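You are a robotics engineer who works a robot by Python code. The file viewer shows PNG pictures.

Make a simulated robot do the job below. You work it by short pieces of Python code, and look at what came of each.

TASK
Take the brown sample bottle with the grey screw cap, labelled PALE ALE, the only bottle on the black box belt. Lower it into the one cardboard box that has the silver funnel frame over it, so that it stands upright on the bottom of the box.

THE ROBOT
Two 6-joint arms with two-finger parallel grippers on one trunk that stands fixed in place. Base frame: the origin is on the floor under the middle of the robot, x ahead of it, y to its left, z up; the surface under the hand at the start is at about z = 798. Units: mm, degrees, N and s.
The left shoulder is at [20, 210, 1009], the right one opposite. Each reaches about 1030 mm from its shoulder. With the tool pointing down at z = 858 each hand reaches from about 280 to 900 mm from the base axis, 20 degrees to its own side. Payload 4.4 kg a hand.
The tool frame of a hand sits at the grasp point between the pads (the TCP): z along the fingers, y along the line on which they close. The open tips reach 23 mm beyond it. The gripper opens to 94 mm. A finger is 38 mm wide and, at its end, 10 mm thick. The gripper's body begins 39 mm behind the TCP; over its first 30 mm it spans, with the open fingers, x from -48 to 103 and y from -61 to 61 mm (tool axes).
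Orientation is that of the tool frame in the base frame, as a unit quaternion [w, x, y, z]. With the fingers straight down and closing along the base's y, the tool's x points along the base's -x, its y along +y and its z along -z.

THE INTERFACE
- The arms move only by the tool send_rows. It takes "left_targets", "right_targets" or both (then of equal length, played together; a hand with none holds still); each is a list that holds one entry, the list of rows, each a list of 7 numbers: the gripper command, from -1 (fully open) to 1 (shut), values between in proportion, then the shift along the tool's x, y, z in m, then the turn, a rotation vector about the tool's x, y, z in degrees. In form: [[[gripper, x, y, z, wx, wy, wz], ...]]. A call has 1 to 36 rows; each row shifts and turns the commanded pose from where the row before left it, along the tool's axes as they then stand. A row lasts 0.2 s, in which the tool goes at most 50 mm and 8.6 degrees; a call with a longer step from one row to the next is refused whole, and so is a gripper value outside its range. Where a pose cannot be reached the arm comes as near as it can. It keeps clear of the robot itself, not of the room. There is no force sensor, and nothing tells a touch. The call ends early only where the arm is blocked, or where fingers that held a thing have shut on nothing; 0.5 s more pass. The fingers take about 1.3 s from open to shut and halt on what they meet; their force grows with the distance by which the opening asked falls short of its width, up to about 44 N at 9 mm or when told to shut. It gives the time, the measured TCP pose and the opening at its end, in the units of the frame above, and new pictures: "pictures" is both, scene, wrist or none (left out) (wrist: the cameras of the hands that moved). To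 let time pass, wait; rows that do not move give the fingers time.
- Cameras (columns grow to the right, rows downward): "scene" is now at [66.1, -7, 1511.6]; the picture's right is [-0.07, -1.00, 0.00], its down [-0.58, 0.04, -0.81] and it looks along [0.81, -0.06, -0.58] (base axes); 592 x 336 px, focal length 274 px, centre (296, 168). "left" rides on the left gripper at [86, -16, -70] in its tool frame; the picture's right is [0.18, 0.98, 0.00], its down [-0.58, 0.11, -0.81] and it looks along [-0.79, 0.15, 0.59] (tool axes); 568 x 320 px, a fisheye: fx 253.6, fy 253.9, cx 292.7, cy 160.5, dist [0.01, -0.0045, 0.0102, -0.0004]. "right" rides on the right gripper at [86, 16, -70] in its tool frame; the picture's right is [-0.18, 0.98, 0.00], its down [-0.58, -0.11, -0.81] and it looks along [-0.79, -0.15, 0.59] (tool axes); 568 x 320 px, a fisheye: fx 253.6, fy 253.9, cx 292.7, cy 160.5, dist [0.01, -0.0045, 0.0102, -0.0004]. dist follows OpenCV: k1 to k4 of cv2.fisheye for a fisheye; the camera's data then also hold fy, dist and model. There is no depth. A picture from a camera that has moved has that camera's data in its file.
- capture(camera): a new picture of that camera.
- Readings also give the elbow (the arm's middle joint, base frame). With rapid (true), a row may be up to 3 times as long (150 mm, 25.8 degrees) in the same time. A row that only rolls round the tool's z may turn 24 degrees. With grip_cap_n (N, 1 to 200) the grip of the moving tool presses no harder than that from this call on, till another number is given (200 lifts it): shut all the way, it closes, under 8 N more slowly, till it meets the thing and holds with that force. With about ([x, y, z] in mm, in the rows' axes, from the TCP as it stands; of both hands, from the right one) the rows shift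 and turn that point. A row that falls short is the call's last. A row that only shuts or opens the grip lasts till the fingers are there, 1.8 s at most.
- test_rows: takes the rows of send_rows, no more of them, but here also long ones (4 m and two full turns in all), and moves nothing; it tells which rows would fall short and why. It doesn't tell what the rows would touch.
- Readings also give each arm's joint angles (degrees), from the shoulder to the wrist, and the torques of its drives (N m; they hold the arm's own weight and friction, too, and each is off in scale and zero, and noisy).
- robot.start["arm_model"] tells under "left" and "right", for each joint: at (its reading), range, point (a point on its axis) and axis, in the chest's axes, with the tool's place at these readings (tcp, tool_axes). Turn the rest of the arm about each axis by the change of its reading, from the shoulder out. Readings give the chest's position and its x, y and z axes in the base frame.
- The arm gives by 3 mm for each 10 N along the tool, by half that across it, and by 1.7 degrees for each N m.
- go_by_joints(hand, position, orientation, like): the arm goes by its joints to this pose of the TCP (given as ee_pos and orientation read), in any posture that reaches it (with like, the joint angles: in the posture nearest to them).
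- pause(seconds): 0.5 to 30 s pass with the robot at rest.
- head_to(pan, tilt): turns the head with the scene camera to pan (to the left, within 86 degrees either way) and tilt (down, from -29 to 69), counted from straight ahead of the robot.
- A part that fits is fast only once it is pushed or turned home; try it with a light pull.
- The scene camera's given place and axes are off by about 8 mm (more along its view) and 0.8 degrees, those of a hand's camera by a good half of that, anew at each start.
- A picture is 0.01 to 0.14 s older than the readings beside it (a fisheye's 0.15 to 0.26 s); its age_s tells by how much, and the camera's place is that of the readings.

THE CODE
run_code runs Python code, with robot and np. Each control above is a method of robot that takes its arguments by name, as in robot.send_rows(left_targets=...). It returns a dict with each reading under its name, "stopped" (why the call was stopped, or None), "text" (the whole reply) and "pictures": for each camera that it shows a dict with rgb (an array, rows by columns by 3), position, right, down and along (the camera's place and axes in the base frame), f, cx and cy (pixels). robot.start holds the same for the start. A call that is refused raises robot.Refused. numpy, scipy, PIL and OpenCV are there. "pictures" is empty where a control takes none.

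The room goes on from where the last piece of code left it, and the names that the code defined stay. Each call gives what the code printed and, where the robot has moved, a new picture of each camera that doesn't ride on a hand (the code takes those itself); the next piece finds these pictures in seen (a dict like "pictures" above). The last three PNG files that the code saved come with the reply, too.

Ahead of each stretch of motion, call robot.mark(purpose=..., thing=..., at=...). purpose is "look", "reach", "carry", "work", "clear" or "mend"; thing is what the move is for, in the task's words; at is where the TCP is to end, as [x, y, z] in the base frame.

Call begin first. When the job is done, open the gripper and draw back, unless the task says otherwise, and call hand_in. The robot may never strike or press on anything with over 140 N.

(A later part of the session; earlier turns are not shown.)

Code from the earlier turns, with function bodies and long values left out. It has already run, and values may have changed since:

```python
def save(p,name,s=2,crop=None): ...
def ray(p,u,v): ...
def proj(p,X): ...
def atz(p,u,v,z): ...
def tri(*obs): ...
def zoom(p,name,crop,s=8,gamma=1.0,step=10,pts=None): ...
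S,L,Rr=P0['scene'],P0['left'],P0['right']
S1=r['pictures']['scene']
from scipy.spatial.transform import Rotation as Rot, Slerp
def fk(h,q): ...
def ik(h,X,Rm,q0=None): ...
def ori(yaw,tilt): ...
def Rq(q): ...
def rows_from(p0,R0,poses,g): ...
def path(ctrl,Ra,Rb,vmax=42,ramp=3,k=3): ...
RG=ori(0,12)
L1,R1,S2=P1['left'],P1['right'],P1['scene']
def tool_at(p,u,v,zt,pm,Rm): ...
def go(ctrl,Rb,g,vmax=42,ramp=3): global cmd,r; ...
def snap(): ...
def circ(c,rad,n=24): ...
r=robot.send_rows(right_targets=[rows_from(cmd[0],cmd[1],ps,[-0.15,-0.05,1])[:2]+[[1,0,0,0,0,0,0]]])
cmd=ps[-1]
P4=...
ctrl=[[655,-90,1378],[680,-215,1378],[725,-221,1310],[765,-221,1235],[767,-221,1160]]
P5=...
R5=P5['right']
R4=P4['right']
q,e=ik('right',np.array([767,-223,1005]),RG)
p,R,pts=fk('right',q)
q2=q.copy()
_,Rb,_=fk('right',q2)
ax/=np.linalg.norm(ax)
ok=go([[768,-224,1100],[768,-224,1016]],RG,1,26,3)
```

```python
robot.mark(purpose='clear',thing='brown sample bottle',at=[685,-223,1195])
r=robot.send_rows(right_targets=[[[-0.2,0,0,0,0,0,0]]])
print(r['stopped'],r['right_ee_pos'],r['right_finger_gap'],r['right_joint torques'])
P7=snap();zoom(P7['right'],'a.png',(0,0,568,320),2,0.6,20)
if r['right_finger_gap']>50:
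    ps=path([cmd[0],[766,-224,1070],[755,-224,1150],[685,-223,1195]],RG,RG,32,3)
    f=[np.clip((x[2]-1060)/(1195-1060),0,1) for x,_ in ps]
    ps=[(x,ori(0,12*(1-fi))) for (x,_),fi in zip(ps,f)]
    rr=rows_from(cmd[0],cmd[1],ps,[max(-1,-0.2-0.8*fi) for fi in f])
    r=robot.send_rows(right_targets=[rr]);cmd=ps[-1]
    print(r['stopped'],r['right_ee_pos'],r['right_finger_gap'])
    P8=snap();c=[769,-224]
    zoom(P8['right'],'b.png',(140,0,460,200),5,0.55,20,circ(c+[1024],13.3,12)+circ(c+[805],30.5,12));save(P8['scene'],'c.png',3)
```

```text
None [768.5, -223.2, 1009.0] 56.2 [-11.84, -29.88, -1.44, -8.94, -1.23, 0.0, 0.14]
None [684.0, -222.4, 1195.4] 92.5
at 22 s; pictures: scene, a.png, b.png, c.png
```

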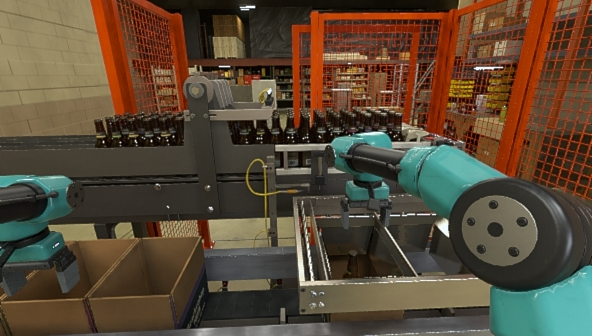

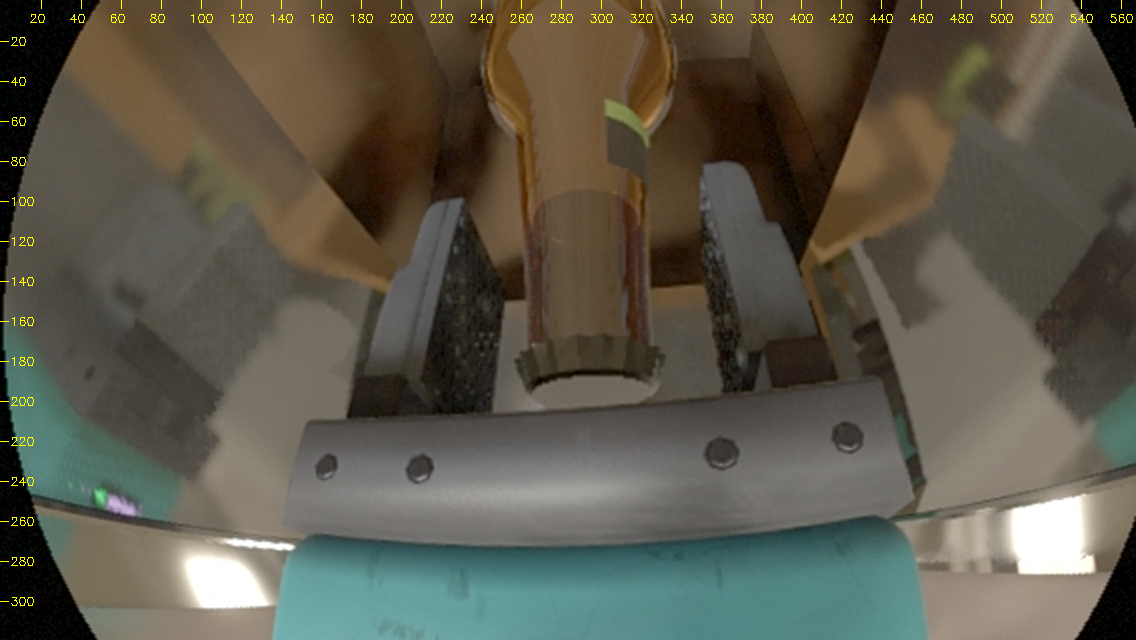

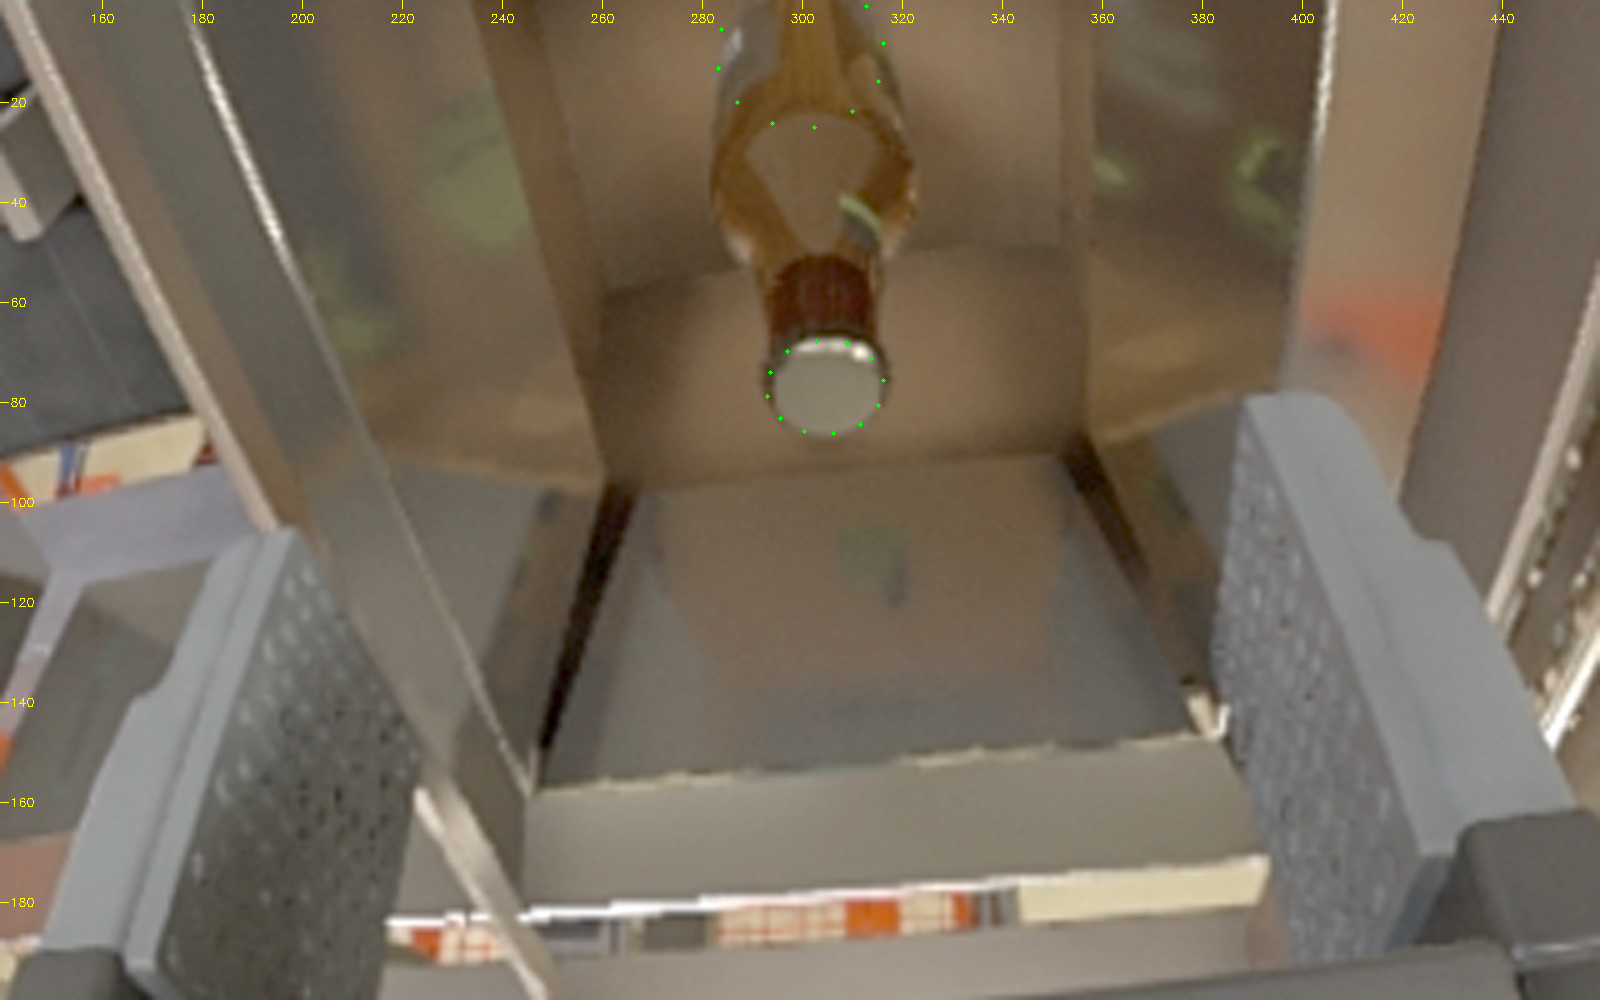

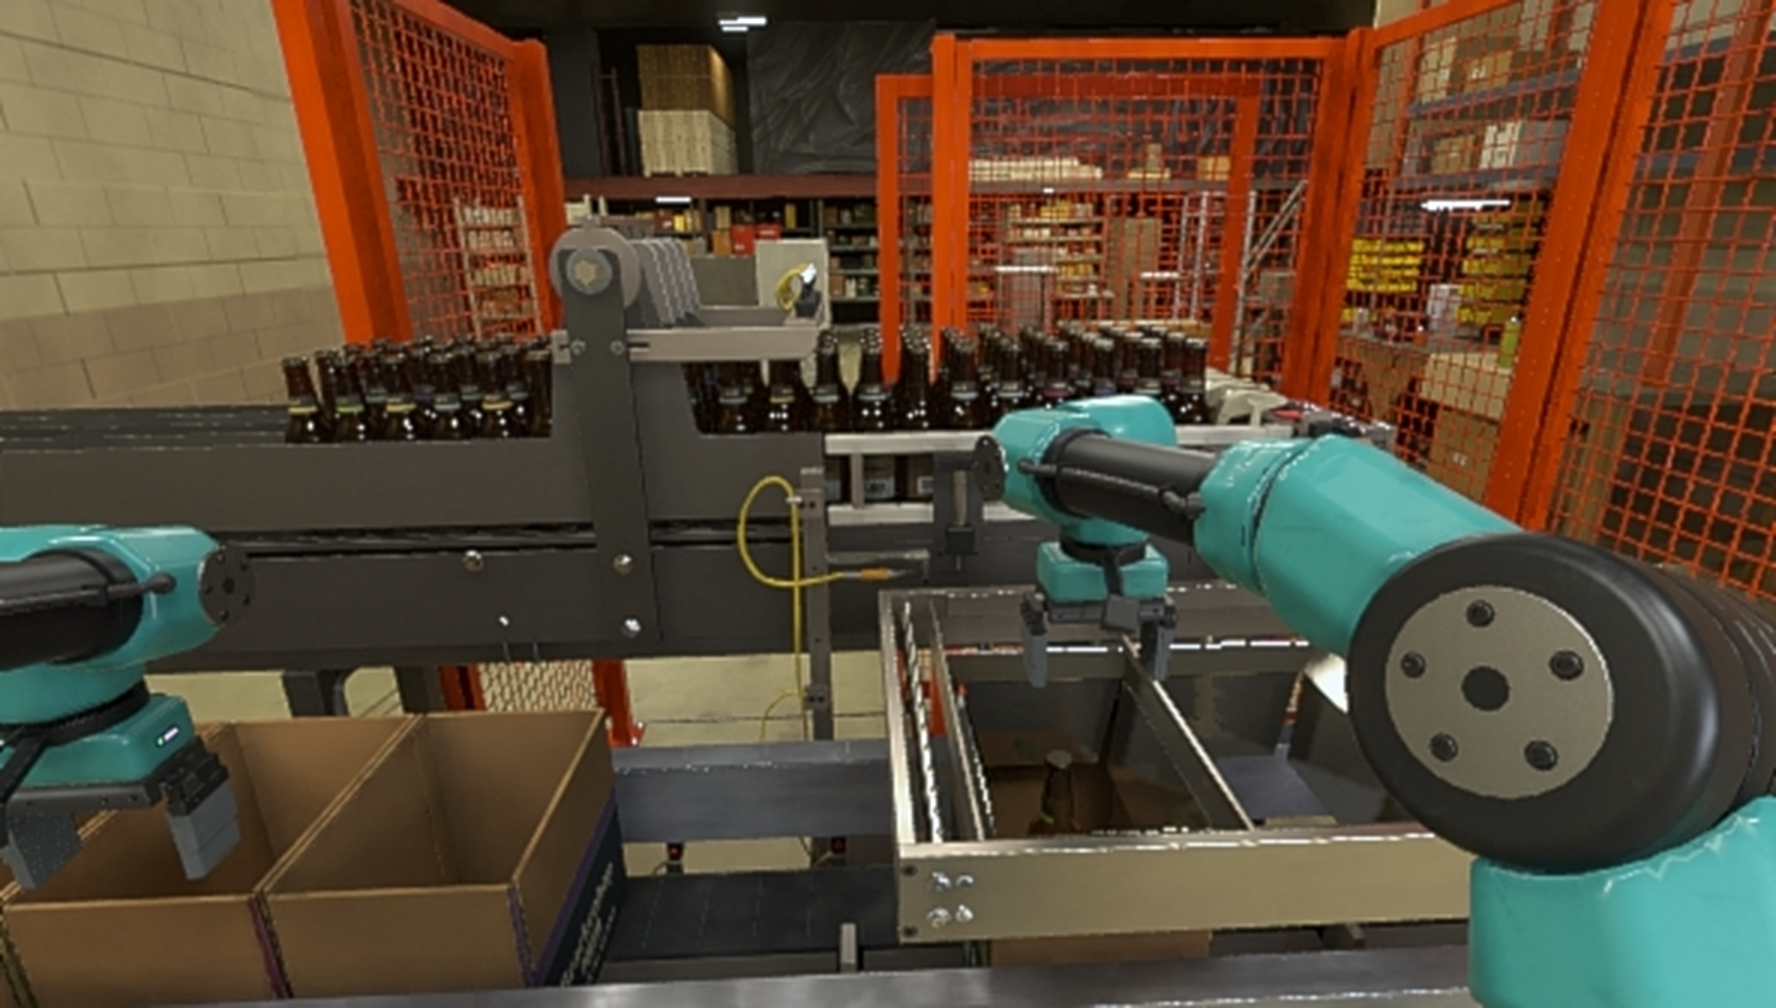

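Request:
hand_in()

```text
Handed in.
```

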